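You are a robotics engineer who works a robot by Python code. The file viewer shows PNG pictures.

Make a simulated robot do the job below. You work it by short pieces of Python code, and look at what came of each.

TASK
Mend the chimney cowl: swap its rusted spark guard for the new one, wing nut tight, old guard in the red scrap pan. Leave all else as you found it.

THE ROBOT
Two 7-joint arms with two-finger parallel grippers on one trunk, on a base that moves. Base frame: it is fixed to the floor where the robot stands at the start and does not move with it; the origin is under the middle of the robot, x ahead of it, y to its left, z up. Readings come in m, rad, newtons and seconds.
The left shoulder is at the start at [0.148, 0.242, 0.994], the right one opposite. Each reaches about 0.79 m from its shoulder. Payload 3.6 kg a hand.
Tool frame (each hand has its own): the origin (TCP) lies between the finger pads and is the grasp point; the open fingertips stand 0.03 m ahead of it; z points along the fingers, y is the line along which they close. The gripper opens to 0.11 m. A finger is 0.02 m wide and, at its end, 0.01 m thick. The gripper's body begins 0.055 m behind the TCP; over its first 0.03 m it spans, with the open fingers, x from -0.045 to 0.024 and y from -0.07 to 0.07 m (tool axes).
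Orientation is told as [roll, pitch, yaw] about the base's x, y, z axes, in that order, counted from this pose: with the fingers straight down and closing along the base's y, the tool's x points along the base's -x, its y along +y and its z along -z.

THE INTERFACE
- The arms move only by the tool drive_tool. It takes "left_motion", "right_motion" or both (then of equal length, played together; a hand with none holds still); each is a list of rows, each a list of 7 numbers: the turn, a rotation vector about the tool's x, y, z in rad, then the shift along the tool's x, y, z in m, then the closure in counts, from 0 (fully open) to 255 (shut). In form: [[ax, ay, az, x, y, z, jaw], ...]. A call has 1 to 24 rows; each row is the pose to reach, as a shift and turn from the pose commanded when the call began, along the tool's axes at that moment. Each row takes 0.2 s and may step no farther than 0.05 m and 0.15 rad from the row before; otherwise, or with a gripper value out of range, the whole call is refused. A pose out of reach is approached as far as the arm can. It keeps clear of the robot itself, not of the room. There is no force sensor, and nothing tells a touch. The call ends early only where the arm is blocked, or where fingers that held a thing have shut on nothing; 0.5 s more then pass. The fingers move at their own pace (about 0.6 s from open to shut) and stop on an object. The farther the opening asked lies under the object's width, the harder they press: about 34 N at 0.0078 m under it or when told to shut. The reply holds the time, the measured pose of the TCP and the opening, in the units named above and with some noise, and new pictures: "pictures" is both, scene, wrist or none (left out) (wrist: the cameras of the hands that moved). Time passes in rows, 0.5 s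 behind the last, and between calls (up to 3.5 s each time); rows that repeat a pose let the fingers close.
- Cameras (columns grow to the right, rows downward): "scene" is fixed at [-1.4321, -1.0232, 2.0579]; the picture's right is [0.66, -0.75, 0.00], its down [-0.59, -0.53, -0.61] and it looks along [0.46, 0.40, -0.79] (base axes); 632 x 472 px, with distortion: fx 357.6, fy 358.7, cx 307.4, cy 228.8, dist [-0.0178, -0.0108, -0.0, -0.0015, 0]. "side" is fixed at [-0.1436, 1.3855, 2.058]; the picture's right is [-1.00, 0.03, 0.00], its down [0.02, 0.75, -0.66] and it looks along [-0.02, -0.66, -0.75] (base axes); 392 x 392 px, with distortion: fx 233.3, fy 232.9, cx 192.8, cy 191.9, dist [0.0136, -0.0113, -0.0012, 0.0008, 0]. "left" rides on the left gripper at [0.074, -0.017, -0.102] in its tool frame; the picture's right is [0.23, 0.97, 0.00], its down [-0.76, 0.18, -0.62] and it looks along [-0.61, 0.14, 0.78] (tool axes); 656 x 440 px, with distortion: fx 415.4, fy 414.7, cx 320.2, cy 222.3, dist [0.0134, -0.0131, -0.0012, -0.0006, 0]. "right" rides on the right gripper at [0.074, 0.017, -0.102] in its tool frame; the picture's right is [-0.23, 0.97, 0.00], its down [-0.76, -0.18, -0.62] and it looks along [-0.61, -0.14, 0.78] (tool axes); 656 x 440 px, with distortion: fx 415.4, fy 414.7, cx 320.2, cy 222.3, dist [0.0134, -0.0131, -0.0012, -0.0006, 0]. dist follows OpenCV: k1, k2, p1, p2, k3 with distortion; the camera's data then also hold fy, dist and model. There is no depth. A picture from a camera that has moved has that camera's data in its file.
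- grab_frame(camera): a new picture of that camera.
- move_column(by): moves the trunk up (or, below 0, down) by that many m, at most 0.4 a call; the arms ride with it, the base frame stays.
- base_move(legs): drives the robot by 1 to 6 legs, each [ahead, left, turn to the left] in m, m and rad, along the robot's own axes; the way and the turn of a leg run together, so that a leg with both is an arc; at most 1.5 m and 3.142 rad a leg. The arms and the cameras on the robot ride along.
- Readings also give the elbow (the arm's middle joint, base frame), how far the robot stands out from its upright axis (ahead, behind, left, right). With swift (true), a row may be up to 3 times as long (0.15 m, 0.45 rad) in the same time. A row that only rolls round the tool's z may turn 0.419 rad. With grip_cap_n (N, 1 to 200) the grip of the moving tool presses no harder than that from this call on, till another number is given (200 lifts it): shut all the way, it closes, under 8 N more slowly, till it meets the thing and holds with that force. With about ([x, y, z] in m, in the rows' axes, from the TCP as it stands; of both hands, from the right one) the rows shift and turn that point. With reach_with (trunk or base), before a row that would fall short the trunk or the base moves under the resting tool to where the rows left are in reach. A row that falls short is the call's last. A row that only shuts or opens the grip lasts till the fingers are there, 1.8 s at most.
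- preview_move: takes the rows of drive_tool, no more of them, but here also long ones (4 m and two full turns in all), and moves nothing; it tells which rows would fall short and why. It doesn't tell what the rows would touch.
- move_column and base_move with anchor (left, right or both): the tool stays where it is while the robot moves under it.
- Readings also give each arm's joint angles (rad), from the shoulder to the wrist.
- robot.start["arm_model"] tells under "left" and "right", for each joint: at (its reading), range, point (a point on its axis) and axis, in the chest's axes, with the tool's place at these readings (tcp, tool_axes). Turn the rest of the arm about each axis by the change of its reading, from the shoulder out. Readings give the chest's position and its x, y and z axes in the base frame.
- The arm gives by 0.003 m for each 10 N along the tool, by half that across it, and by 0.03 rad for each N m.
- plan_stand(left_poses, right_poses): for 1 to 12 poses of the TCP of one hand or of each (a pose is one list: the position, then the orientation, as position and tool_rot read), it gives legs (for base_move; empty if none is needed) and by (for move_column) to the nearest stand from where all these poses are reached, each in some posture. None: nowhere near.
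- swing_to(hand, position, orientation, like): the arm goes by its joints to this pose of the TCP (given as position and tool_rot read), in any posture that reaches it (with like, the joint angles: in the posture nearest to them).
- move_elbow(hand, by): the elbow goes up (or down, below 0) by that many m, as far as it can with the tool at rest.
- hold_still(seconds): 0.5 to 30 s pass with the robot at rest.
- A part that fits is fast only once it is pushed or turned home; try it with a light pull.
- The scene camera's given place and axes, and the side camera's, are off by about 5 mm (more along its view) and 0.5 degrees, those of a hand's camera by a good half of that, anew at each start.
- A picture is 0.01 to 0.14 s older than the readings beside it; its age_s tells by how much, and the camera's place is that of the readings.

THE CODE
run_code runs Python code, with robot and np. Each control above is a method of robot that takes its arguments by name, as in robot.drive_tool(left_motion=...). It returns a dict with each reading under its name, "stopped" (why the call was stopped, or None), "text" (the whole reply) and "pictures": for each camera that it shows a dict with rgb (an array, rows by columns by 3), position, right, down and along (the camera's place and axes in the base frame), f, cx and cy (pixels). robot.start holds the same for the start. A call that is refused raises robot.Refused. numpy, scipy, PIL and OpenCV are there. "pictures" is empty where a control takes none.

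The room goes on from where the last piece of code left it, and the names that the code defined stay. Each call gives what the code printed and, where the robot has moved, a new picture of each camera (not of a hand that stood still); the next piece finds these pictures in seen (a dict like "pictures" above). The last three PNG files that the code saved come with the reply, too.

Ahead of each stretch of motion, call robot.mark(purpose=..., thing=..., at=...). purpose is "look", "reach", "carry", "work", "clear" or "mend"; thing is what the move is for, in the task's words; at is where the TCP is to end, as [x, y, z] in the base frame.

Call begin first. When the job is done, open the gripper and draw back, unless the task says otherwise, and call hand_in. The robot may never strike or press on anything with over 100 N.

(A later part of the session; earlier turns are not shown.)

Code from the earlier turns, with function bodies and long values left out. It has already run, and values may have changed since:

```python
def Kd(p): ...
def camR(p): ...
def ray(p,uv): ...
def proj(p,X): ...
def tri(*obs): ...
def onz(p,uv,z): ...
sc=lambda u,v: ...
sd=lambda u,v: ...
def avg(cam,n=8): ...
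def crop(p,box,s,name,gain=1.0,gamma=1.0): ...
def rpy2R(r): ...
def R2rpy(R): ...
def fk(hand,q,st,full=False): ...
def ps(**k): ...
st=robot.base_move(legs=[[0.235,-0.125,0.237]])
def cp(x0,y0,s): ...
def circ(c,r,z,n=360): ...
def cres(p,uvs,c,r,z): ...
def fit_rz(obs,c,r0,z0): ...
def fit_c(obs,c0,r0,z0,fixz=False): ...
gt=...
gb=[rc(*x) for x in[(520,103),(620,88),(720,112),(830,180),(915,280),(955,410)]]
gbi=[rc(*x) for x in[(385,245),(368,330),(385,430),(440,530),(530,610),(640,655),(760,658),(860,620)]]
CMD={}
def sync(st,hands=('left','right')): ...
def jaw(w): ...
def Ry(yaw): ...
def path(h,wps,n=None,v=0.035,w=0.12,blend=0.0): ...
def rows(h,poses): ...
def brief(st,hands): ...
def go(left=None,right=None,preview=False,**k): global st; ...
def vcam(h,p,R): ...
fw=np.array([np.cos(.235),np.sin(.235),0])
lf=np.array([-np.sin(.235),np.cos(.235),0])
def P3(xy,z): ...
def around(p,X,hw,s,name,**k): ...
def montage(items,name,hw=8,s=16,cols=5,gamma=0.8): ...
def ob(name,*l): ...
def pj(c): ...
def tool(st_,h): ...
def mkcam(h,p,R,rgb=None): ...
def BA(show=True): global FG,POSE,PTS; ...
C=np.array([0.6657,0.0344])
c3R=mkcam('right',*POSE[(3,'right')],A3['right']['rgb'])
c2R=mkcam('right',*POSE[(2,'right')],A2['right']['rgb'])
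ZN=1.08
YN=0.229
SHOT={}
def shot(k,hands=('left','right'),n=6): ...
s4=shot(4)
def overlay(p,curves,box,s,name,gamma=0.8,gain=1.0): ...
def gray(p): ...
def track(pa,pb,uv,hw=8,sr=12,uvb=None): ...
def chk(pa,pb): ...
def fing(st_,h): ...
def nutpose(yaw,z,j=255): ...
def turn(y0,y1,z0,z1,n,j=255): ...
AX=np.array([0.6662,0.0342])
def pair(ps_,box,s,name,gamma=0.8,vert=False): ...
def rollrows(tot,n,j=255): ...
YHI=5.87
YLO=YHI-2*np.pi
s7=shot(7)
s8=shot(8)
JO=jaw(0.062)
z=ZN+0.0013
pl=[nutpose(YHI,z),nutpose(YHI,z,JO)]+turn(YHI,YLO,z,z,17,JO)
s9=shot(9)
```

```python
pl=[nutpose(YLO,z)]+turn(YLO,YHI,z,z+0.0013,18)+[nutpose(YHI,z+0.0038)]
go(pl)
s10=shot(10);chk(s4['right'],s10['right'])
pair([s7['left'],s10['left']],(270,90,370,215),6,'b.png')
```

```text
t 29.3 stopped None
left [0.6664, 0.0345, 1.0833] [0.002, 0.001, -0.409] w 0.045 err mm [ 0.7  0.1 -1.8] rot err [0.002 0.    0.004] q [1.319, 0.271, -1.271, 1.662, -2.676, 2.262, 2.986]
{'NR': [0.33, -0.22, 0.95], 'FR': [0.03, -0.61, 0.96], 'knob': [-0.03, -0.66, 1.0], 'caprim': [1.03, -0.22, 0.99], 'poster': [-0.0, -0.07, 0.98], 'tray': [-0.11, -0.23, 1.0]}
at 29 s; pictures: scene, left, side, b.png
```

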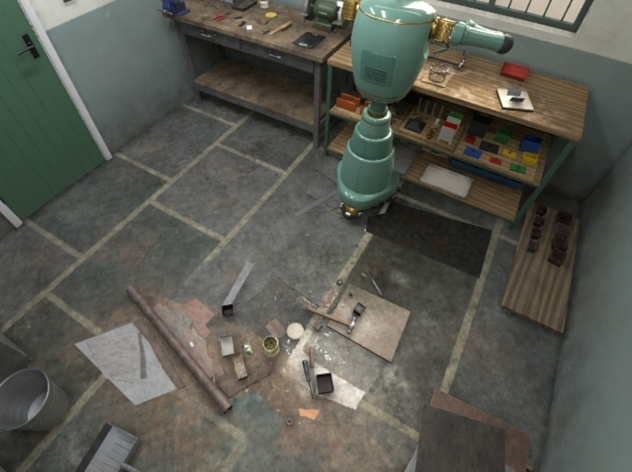

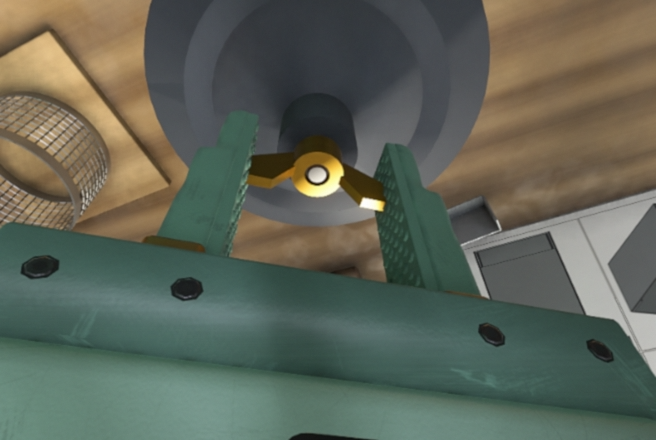

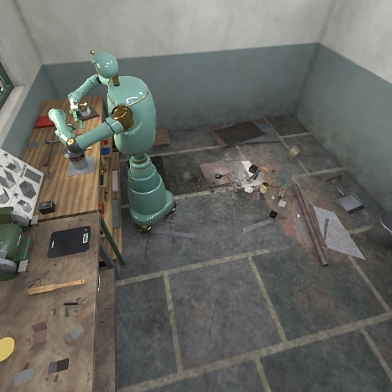

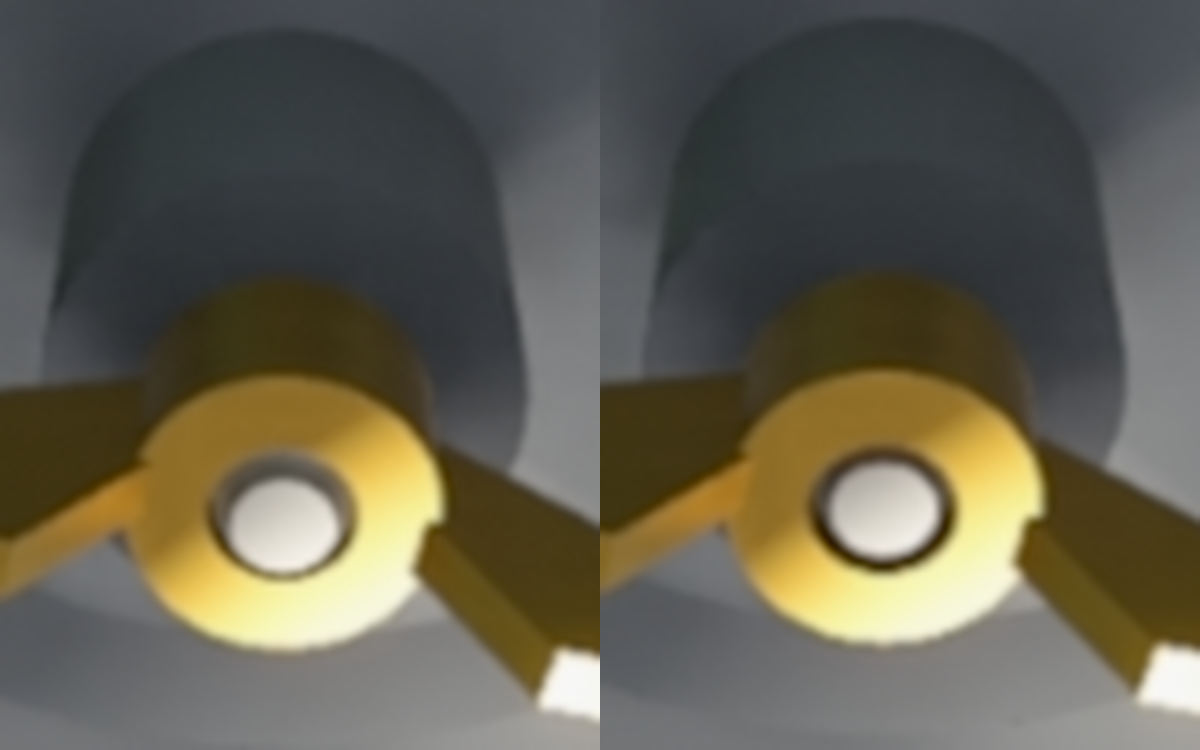

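```python
PITCH=0.00125
def unscrew_cycle():
    global z
    z+=PITCH
    go([nutpose(YHI,z),nutpose(YHI,z,JO)]+turn(YHI,YLO,z,z,17,JO))
    assert not st['stopped'] and abs(st['left_tool_rot'][2]-YLO)<0.03
    go([nutpose(YLO,z)]+turn(YLO,YHI,z,z+0.0013,18)+[nutpose(YHI,z+0.0038)])
unscrew_cycle()
s11=shot(11);chk(s4['right'],s11['right'])
pair([s10['left'],s11['left']],(270,80,370,215),6,'b.png')
```

```text
t 33.7 stopped None
left [0.6665, 0.0341, 1.0835] [0.004, -0.005, -0.413] w 0.062 err mm [ 0.8 -0.3  0.9] rot err [ 0.002 -0.006  0.   ] q [1.864, 0.25, -1.953, 1.665, -1.791, 1.459, -2.88]
t 38.3 stopped None
left [0.6651, 0.0347, 1.0844] [0.003, 0.001, -0.405] w 0.045 err mm [-0.6  0.3 -2. ] rot err [ 0.003 -0.     0.008] q [1.342, 0.278, -1.292, 1.663, -2.632, 2.231, 3.016]
{'NR': [1.13, 0.08, 0.97], 'FR': [1.16, -1.01, 0.97], 'knob': [0.83, -0.78, 1.0], 'caprim': [0.65, -0.87, 1.0], 'poster': [0.14, -0.37, 0.85], 'tray': [0.05, -0.18, 1.0]}
at 38 s; pictures: scene, side, b.png
```

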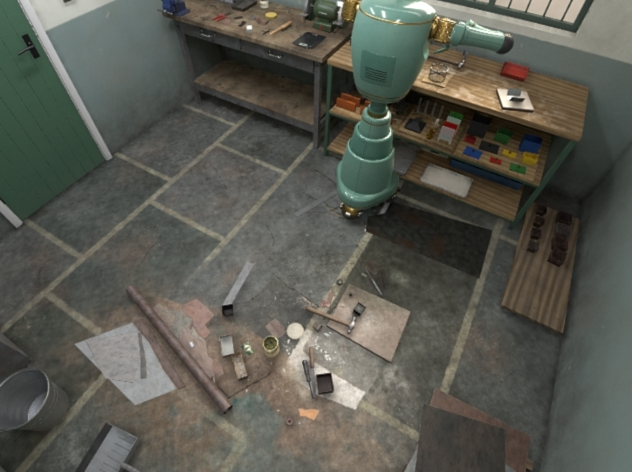

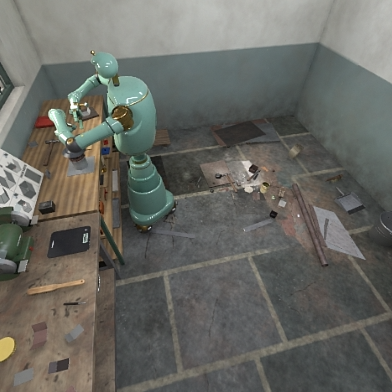

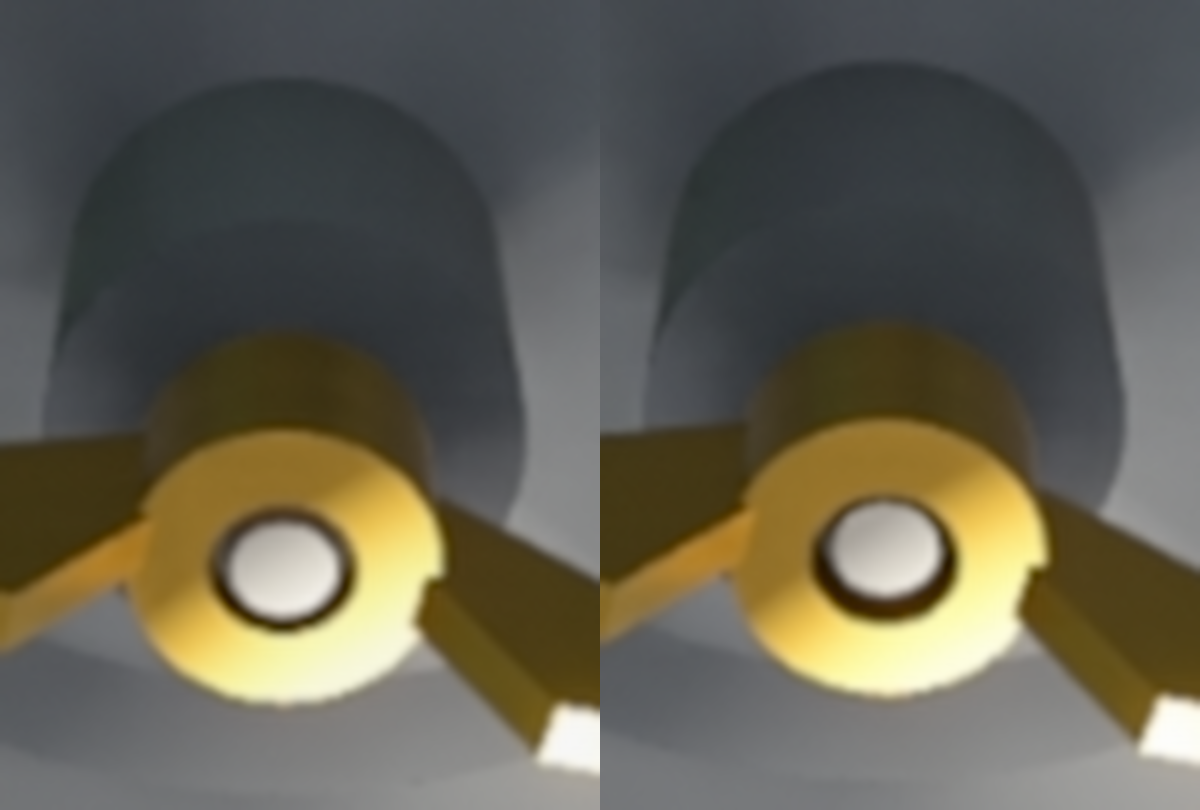

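```python
TURNS=(YHI-YN)/(2*np.pi)+2
def unscrew_cycle(yhi=5.82,pull=0.002):
    global z,YHI,YLO,TURNS,sopen
    z+=PITCH
    go([nutpose(YHI,z),nutpose(YHI,z,JO)]+turn(YHI,YLO,z,z,17,JO))
    assert not st['stopped'] and abs(st['left_tool_rot'][2]-YLO)<0.03
    sopen=shot('open');chk(s4['right'],sopen['right'])
    go([nutpose(YLO,z)]+turn(YLO,yhi,z,z+0.0011,18)+[nutpose(yhi,z+PITCH+pull)])
    TURNS+=(yhi-YLO)/(2*np.pi);YHI=yhi;YLO=YHI-2*np.pi;print('turns',TURNS)
z-=0.0003
unscrew_cycle()
s12=shot(12);chk(s4['right'],s12['right'])
pair([s11['left'],sopen['left'],s12['left']],(275,80,360,215),5.5,'b.png')
```

```text
t 42.7 stopped None
left [0.6636, 0.0345, 1.0838] [0.008, 0.002, -0.416] w 0.0618 err mm [-2.1  0.1  0.3] rot err [ 0.008 -0.001 -0.003] q [1.862, 0.248, -1.95, 1.665, -1.794, 1.47, -2.882]
{'NR': [1.35, 0.62, 0.95], 'FR': [1.01, -0.67, 0.96], 'knob': [0.8, 0.06, 1.0], 'caprim': [1.25, -0.25, 0.99], 'poster': [0.01, -0.16, 0.96], 'tray': [0.1, 0.04, 1.0]}
t 47.1 stopped None
left [0.6661, 0.0356, 1.0849] [0.004, 0.0, -0.46] w 0.045 err mm [ 0.3  1.2 -1.9] rot err [ 0.004 -0.002  0.003] q [1.353, 0.279, -1.306, 1.663, -2.613, 2.217, 2.972]
turns 3.889835286826787
{'NR': [1.14, 0.43, 0.94], 'FR': [1.92, -0.41, 0.95], 'knob': [1.03, -1.18, 1.0], 'caprim': [1.19, -1.12, 1.0], 'poster': [0.06, -0.39, 0.86], 'tray': [0.05, -0.14, 1.0]}
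at 47 s; pictures: scene, left, side, b.png
```

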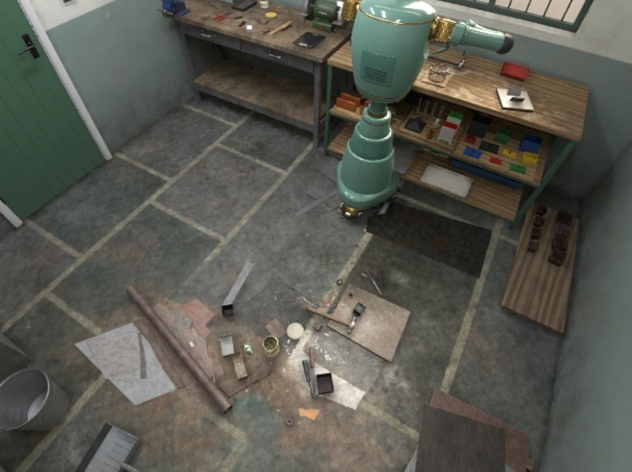

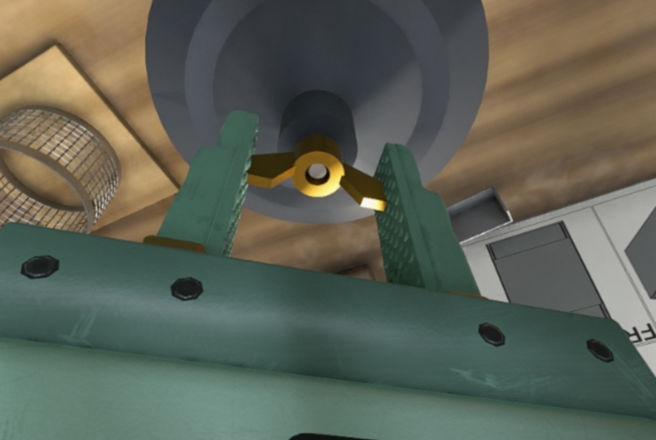

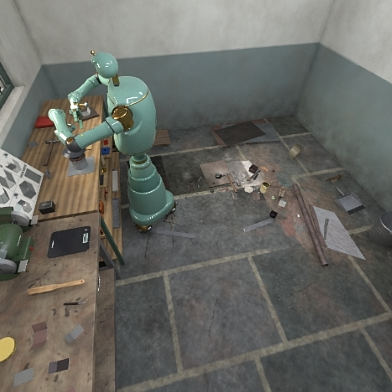

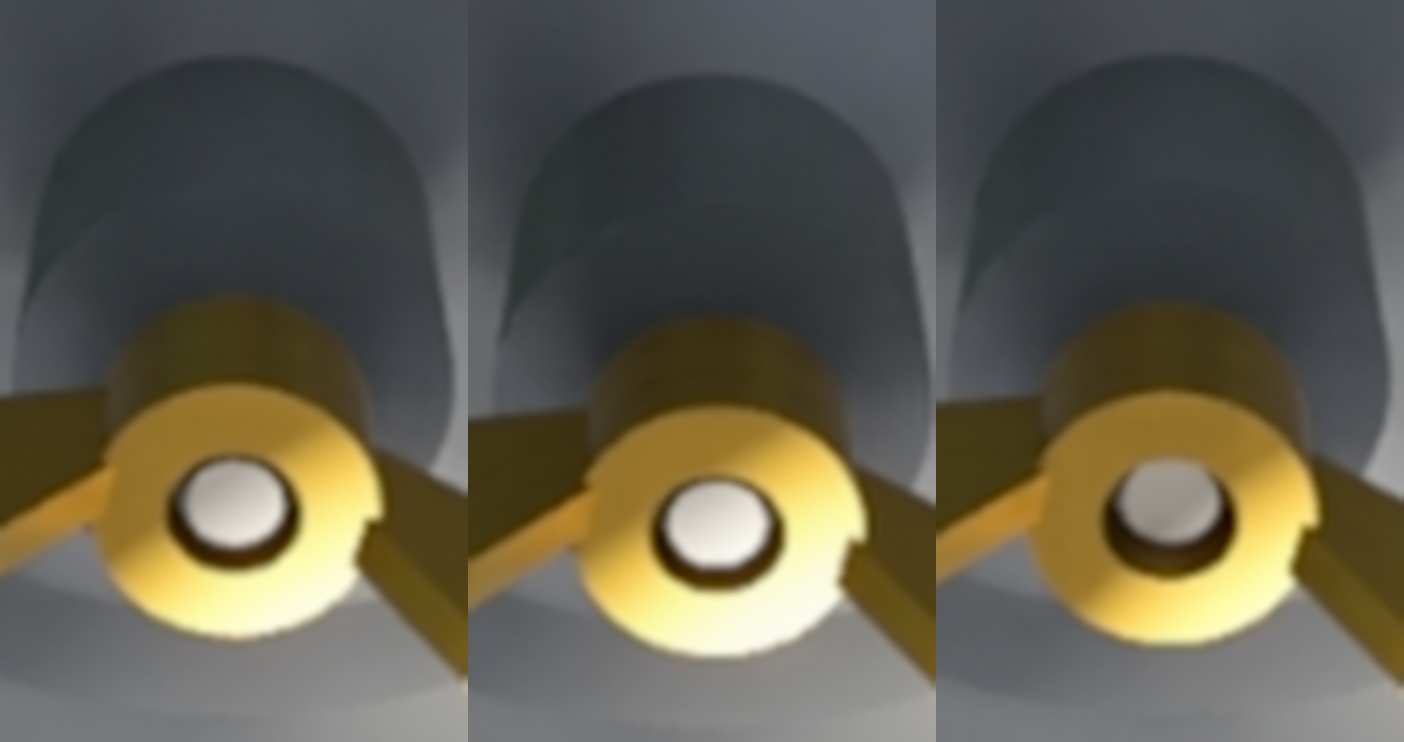

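```python
AX=AX+np.array([-0.0002,0.0003])
prev=s12;L_=[s12['left']]
for i in range(2):
    unscrew_cycle()
    s_=shot(13+i);chk(s4['right'],s_['right']);L_.append(s_['left'])
    print('finger',track(prev['right'],s_['right'],(407,100),8,6),'knob in left',track(prev['left'],s_['left'],(316,95),14,8),'hub',track(prev['left'],s_['left'],(317,190),12,8));prev=s_
    if st['left_position'][2]-CMD['left'][0][2]>-0.0008: break
pair(L_,(275,80,360,215),5.5,'b.png')
```

```text
t 51.6 stopped None
left [0.6647, 0.0354, 1.0844] [0.004, 0.001, -0.467] w 0.0618 err mm [-0.9  0.7 -0.4] rot err [ 0.004 -0.001 -0.004] q [1.876, 0.25, -1.96, 1.669, -1.777, 1.454, -2.932]
{'NR': [0.94, 1.09, 0.99], 'FR': [1.1, -0.83, 0.96], 'knob': [0.85, -0.11, 0.99], 'caprim': [0.04, -0.86, 0.99], 'poster': [-0.01, -0.14, 0.97], 'tray': [0.1, 0.04, 1.0]}
t 56.2 stopped None
left [0.6656, 0.0349, 1.0873] [0.006, 0.002, -0.462] w 0.0449 err mm [ 0.   0.2 -0.7] rot err [ 0.006 -0.001  0.001] q [1.372, 0.281, -1.319, 1.665, -2.59, 2.203, 2.991]
turns 4.889835286826787
{'NR': [0.37, 0.99, 0.94], 'FR': [0.91, -0.52, 0.96], 'knob': [0.17, -0.98, 0.99], 'caprim': [-0.32, -0.74, 0.99], 'poster': [-0.01, -0.1, 0.98], 'tray': [0.1, -0.08, 1.0]}
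finger [3.18 0.05 0.96] knob in left [ 1.1  -1.59  0.98] hub [-0.4   2.07  0.99]
at 56 s; pictures: scene, left, side, b.png
```

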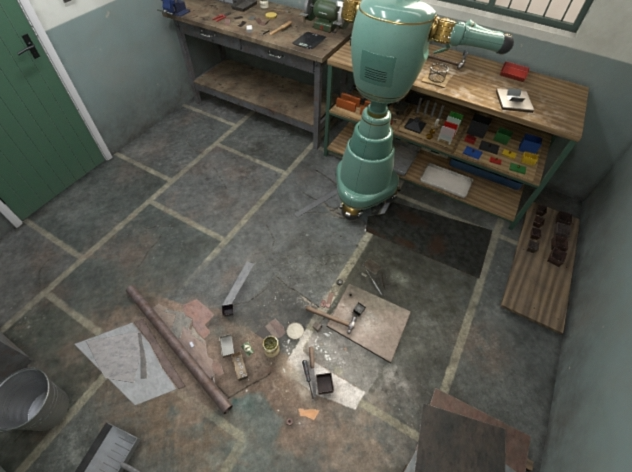

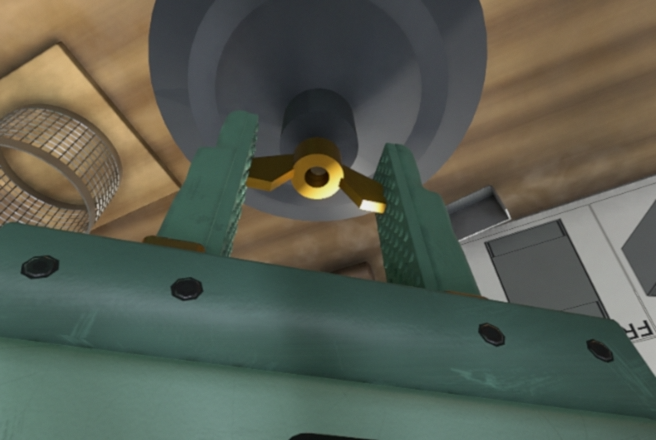

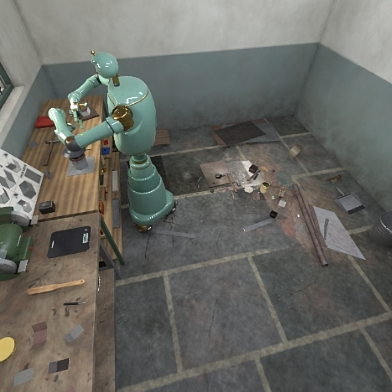

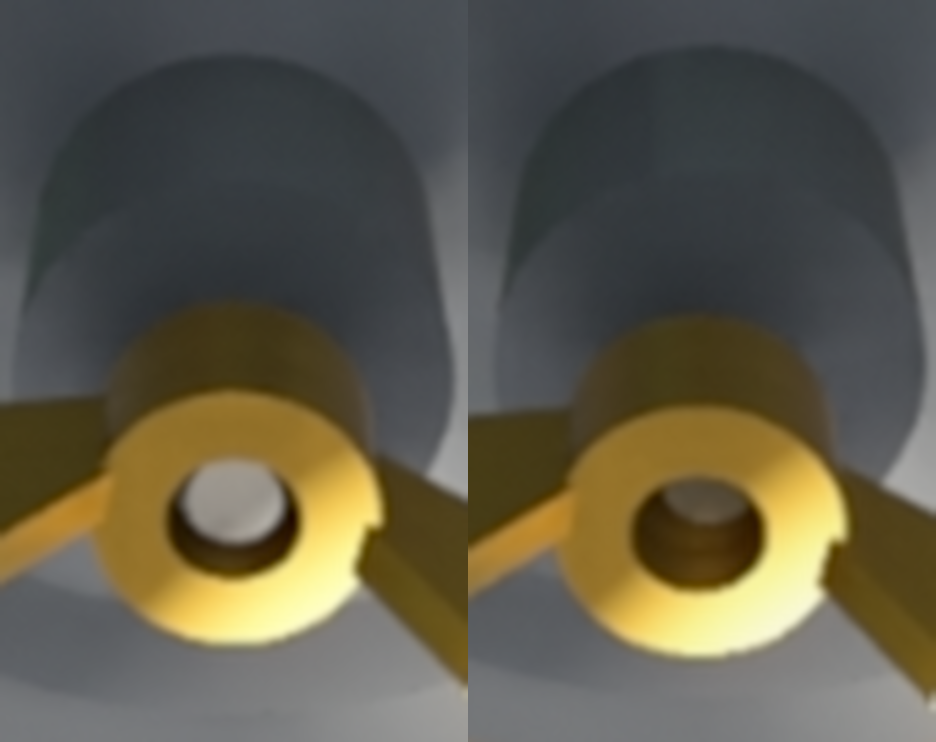

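```python
s13=SHOT[13]; ZFREE=CMD['left'][0][2]; print(ZFREE,z)
LW=(P3(C,1.11)+0.21*lf-0.06*fw,rpy2R([-0.95,0,0.0]),255)
robot.mark(purpose='carry',thing='wing nut',at=LW[0].tolist())
go([nutpose(YHI,ZFREE+d) for d in(0.003,0.008,0.016,0.027)])
s15=shot(15);chk(s4['right'],s15['right'])
crop(s15['right'],(380,50,500,140),10,'a.png',1.1,0.8);crop(s15['left'],(240,30,400,220),6,'b.png',1.1,0.8)
for yaw,f in((0.0,-0.03),(0.0,-0.06),(0.24,-0.06),(-0.2,0.0),(-0.46,0.05)):
    p=P3(C,1.11)+0.21*lf+f*fw;R=rpy2R([-0.95,0,yaw])
    print(yaw,f,proj(mkcam('left',p,R),[P3(C,1.1),P3(C,1.068),P3(C,1.0),P3(C,0.94)]).round().tolist());go(path('left',[(p,R,255)]),preview=True)
```

```text
1.088 1.08475
t 57.5 stopped None
left [0.6668, 0.0349, 1.1144] [0.006, 0.002, -0.462] w 0.0449 err mm [ 1.2  0.2 -0.6] rot err [ 0.006 -0.001  0.001] q [1.428, 0.279, -1.307, 1.665, -2.559, 2.243, 2.971]
{'NR': [0.49, 0.86, 0.92], 'FR': [1.07, -0.8, 0.96], 'knob': [0.24, -1.07, 0.99], 'caprim': [-0.09, -0.84, 0.99], 'poster': [-0.02, -0.13, 0.97], 'tray': [0.03, -0.06, 1.0]}
0.0 -0.03 [[146.0, 123.0], [191.0, 120.0], [269.0, 114.0], [325.0, 109.0]]
every row is in reach
0.0 -0.06 [[151.0, 164.0], [193.0, 158.0], [268.0, 148.0], [322.0, 141.0]]
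every row is in reach
0.24 -0.06 [[139.0, 89.0], [184.0, 88.0], [265.0, 85.0], [321.0, 83.0]]
every row is in reach
-0.2 0.0 [[150.0, 141.0], [194.0, 137.0], [271.0, 129.0], [326.0, 123.0]]
every row is in reach
-0.46 0.05 [[149.0, 148.0], [192.0, 144.0], [268.0, 135.0], [323.0, 129.0]]
every row is in reach
at 57 s; pictures: scene, left, side, a.png, b.png
```

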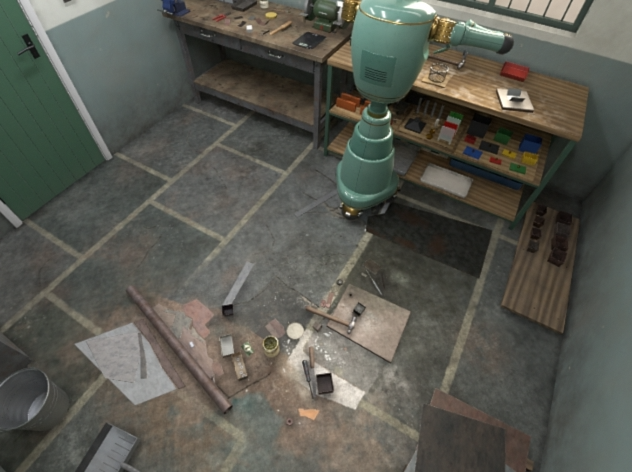

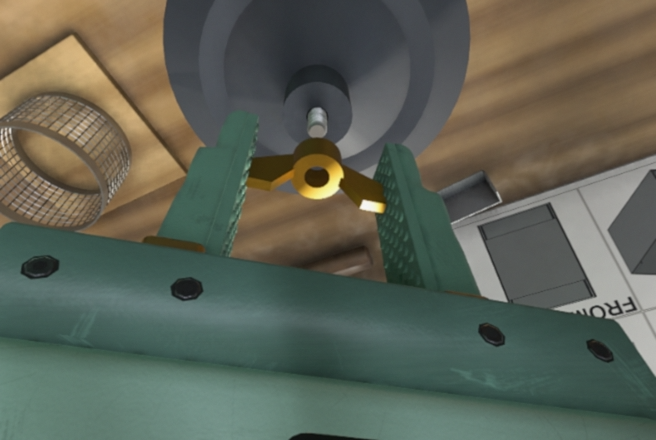

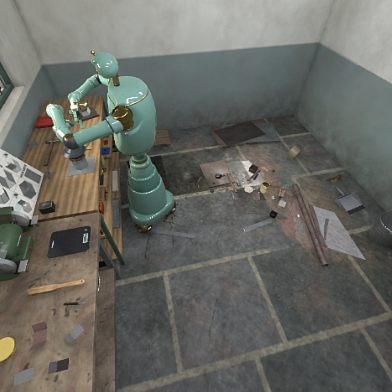

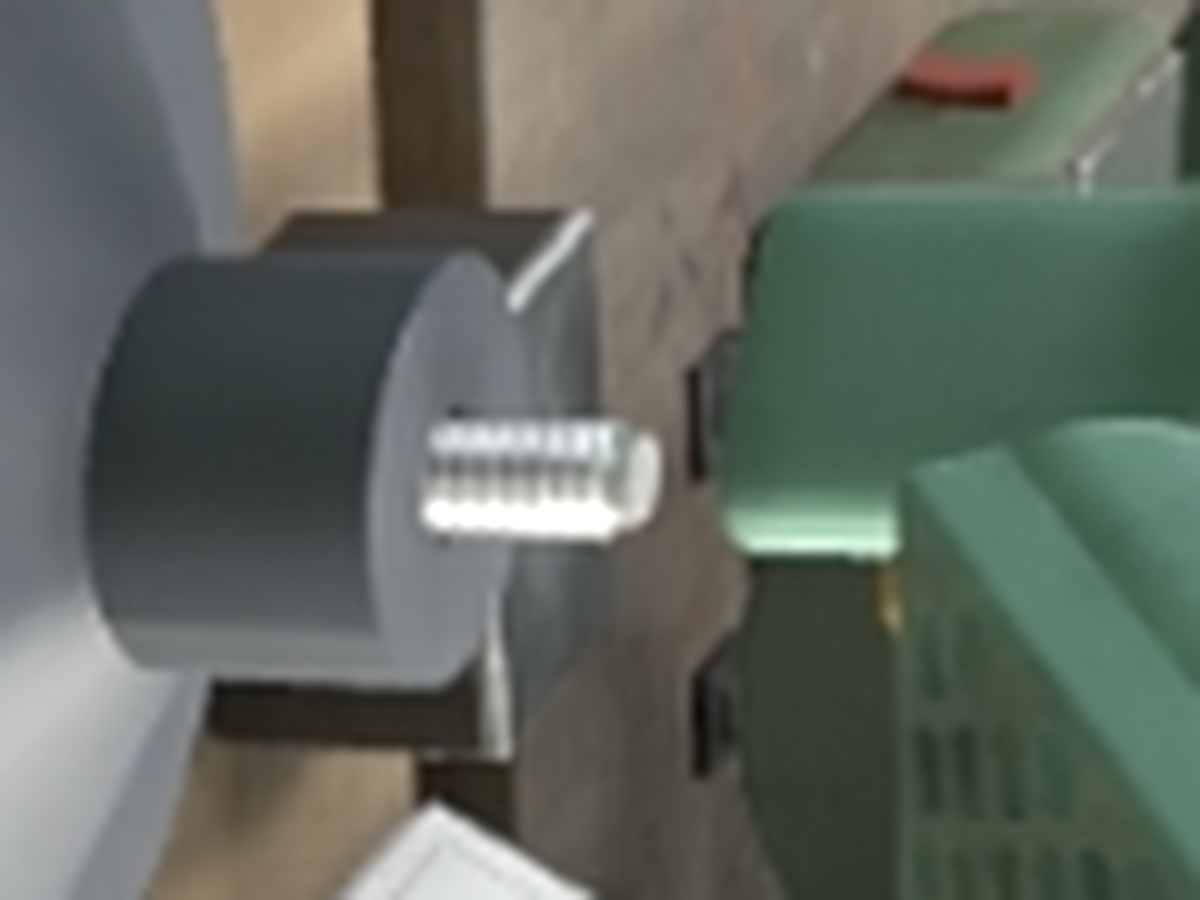

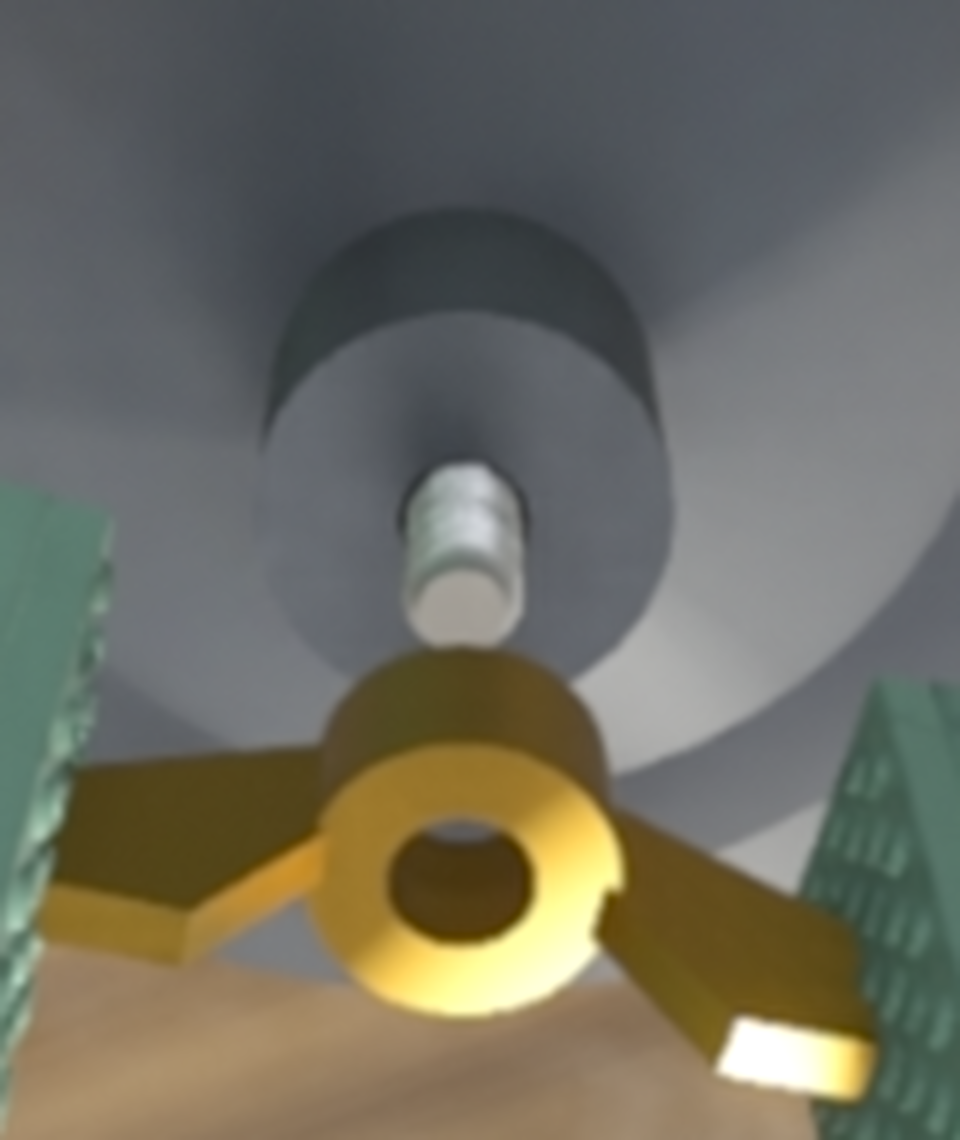

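```python
a_=cp(380,50,10);b_=cp(240,30,6)
X,e=tri((s15['right'],a_(642,480)),(s15['left'],b_(461,611)));print('stud',X,e)
x,e=fit_c([(s15['right'],[a_(*x) for x in[(455,255),(410,310),(378,400),(368,520),(380,630),(420,685),(470,650),(505,290)]]),(s15['left'],[b_(*x) for x in[(262,450),(330,355),(460,310),(590,355),(660,450),(673,540),(630,650),(290,625)]])],C,0.015,1.054);print('knob',x,e)
CK=x[:2].copy()
x,e=fit_c([(c2R,gbi)],[0.73,-0.23],0.045,0.858,True);print('guard bot in',x,e,fit_rz([(c2R,gt)],x[:2],0.05,0.91),fit_rz([(c2R,gb)],x[:2],0.05,0.85))
gtL=[(0,127),(15,122),(45,127),(75,143),(97,170),(104,195),(97,218),(75,229)]
print(fit_c([(c2R,gt),(s15['left'],gtL)],[0.725,-0.227],0.053,0.925))
LW=(P3(C,1.11)+0.21*lf+0.0*fw,rpy2R([-0.95,0,0.0]),255)
pl=path('left',[(P3(C,1.135)+0.05*lf,rpy2R([-0.22,0,-0.35]),255),LW],n=12,blend=1.5)
pr=path('right',[(P3(CK,1.135)-0.06*lf-0.015*fw,rpy2R([0.28,0,0.244]),jaw(0.07)),(P3(CK,1.118),Ry(0.244),jaw(0.056))],n=12,blend=1.5)
go(pl,pr,preview=True)
robot.mark(purpose='reach',thing='cowl cap',at=P3(CK,1.064).tolist())
go(pl,pr)
s16=shot(16)
overlay(s16['right'],[fing(st,'right'),circ(CK,0.0149,1.0538,60),circ(CK,0.08,0.9972,360)],(150,20,490,240),4,'a.png')
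overlay(s16['left'],[fing(st,'right'),circ(CK,0.0149,1.0538,60),circ(CK,0.08,0.9972,360)],(80,0,420,200),4,'b.png')
```

```text
stud [0.667  0.0348 1.0673] [[-0.2, -0.5], [0.2, 1.0]]
knob [0.6671 0.035  0.0152 1.0531] 0.29
guard bot in [ 0.7248 -0.2204  0.0511  0.858 ] 0.37 (array([0.0535, 0.9243]), np.float64(0.52)) (array([0.053 , 0.8547]), np.float64(0.27))
(array([ 0.7257, -0.2211,  0.0537,  0.9217]), np.float64(1.14))
every row is in reach
t 60.4 stopped None
left [0.6141, 0.2377, 1.1093] [-0.944, 0.002, 0.001] w 0.0449 err mm [-2.7 -0.9 -0.7] rot err [0.006 0.002 0.001] q [0.749, 0.833, -0.487, 1.587, -1.881, 2.044, 2.768]
right [0.6663, 0.0359, 1.1187] [-0.001, 0.0, 0.241] w 0.0558 err mm [-0.8  0.9  0.7] rot err [-0.001 -0.    -0.003] q [1.868, 0.073, -1.847, 1.485, -1.787, 1.607, -2.269]
at 60 s; pictures: scene, right, left, side, a.png, b.png
```

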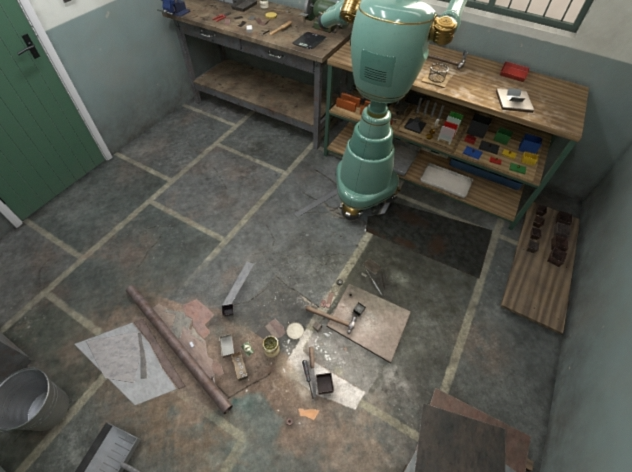

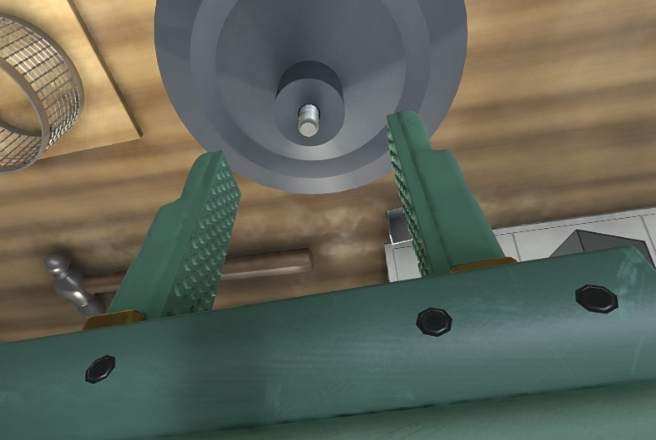

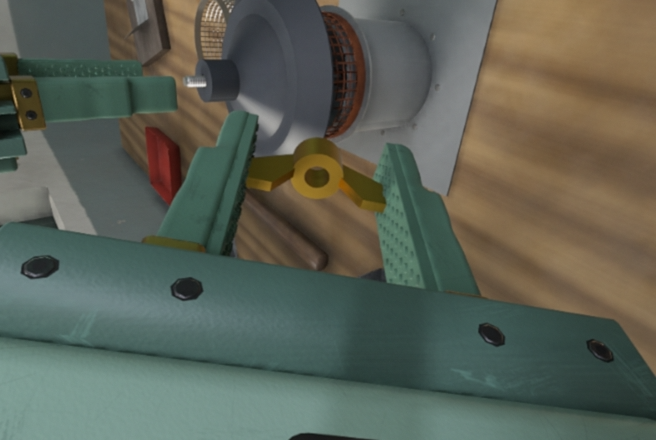

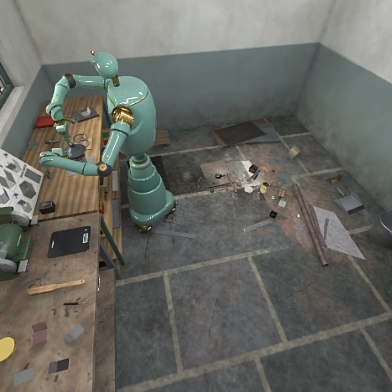

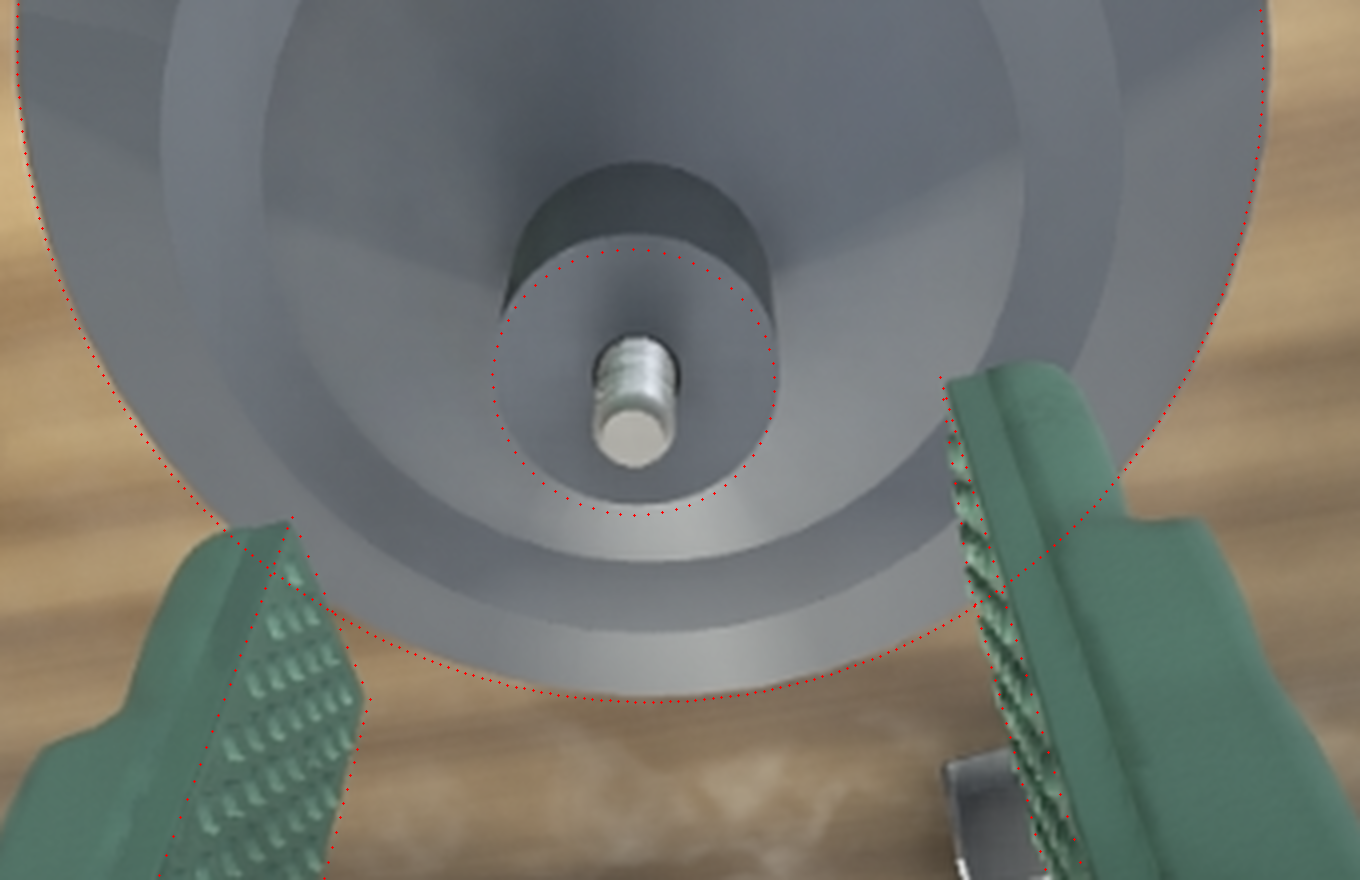

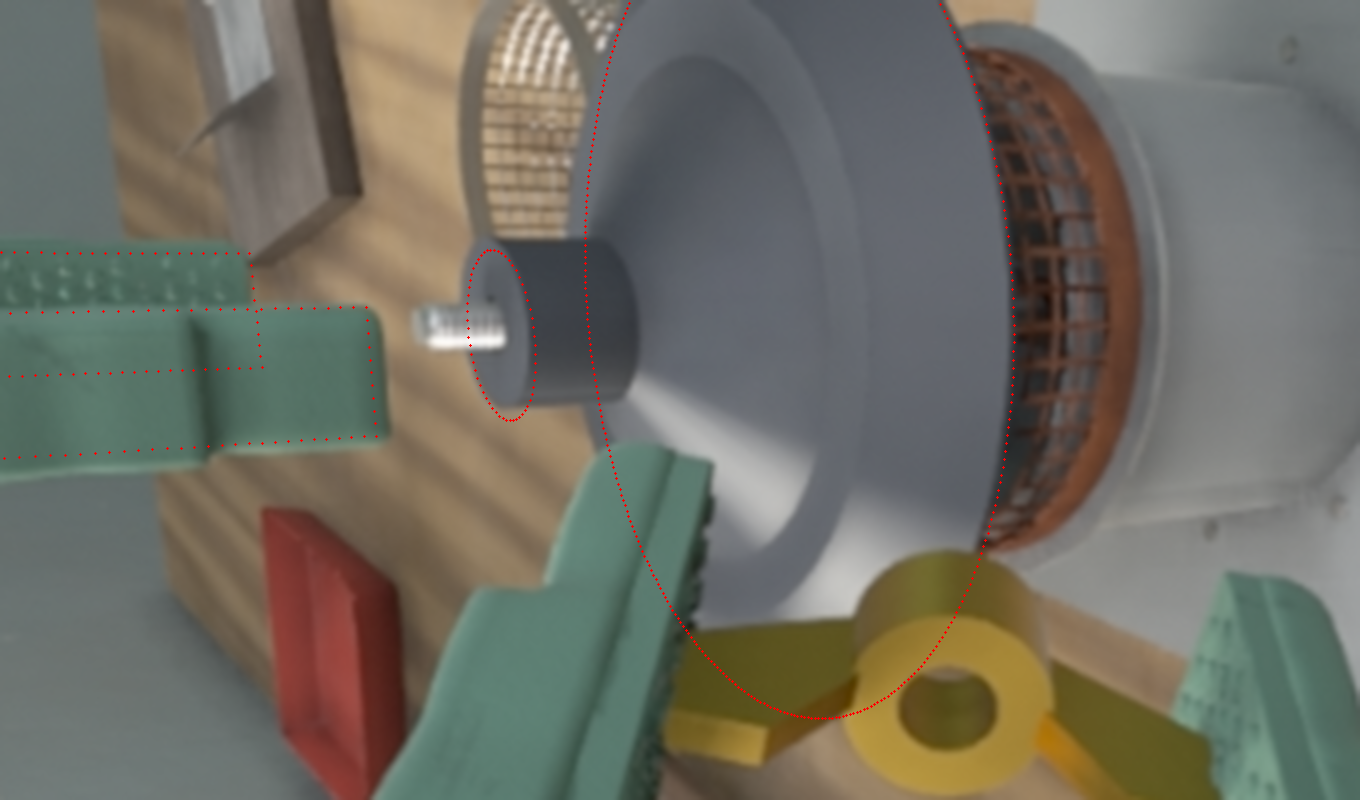

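```python
a_=cp(150,20,4)
kp=[a_(*x) for x in[(505,315),(560,255),(635,232),(715,257),(770,320),(778,385),(740,460),(640,503),(540,465),(498,380)]]
x,e=fit_c([(s16['right'],kp)],CK,0.015,1.0538,True);print(x,e)
d=x[:2]-np.array(st['right_position'][:2]);print(d)
GK=CMD['right'][0][:2]+d; ZK=1.0645
pr=path('right',[(P3(GK,ZK),Ry(0.244),jaw(0.044))],n=5);pr.append([P3(GK,ZK),Ry(0.244),255])
go(None,pr)
s17=shot(17)
overlay(s17['right'],[fing(st,'right'),circ(x,0.0149,1.0538,60),circ(x,0.08,0.9972,360)],(120,40,500,280),3.5,'a.png')
overlay(s17['left'],[fing(st,'right'),circ(x,0.0149,1.0538,60),circ(x,0.08,0.9972,360)],(0,0,420,240),3.2,'b.png')
crop(avg('scene'),(420,0,620,150),6,'c.png',1.1,0.9)
```

```text
[0.6655 0.0354 0.0149 1.0538] 0.12
[-0.0008 -0.0005]
t 62.3 stopped None
right [0.6662, 0.0347, 1.0653] [0.002, 0.001, 0.24] w 0.0301 err mm [-0.   0.2  0.8] rot err [ 0.002  0.001 -0.004] q [1.773, 0.065, -1.894, 1.478, -1.84, 1.52, -2.217]
at 62 s; pictures: scene, right, side, a.png, b.png, c.png
```

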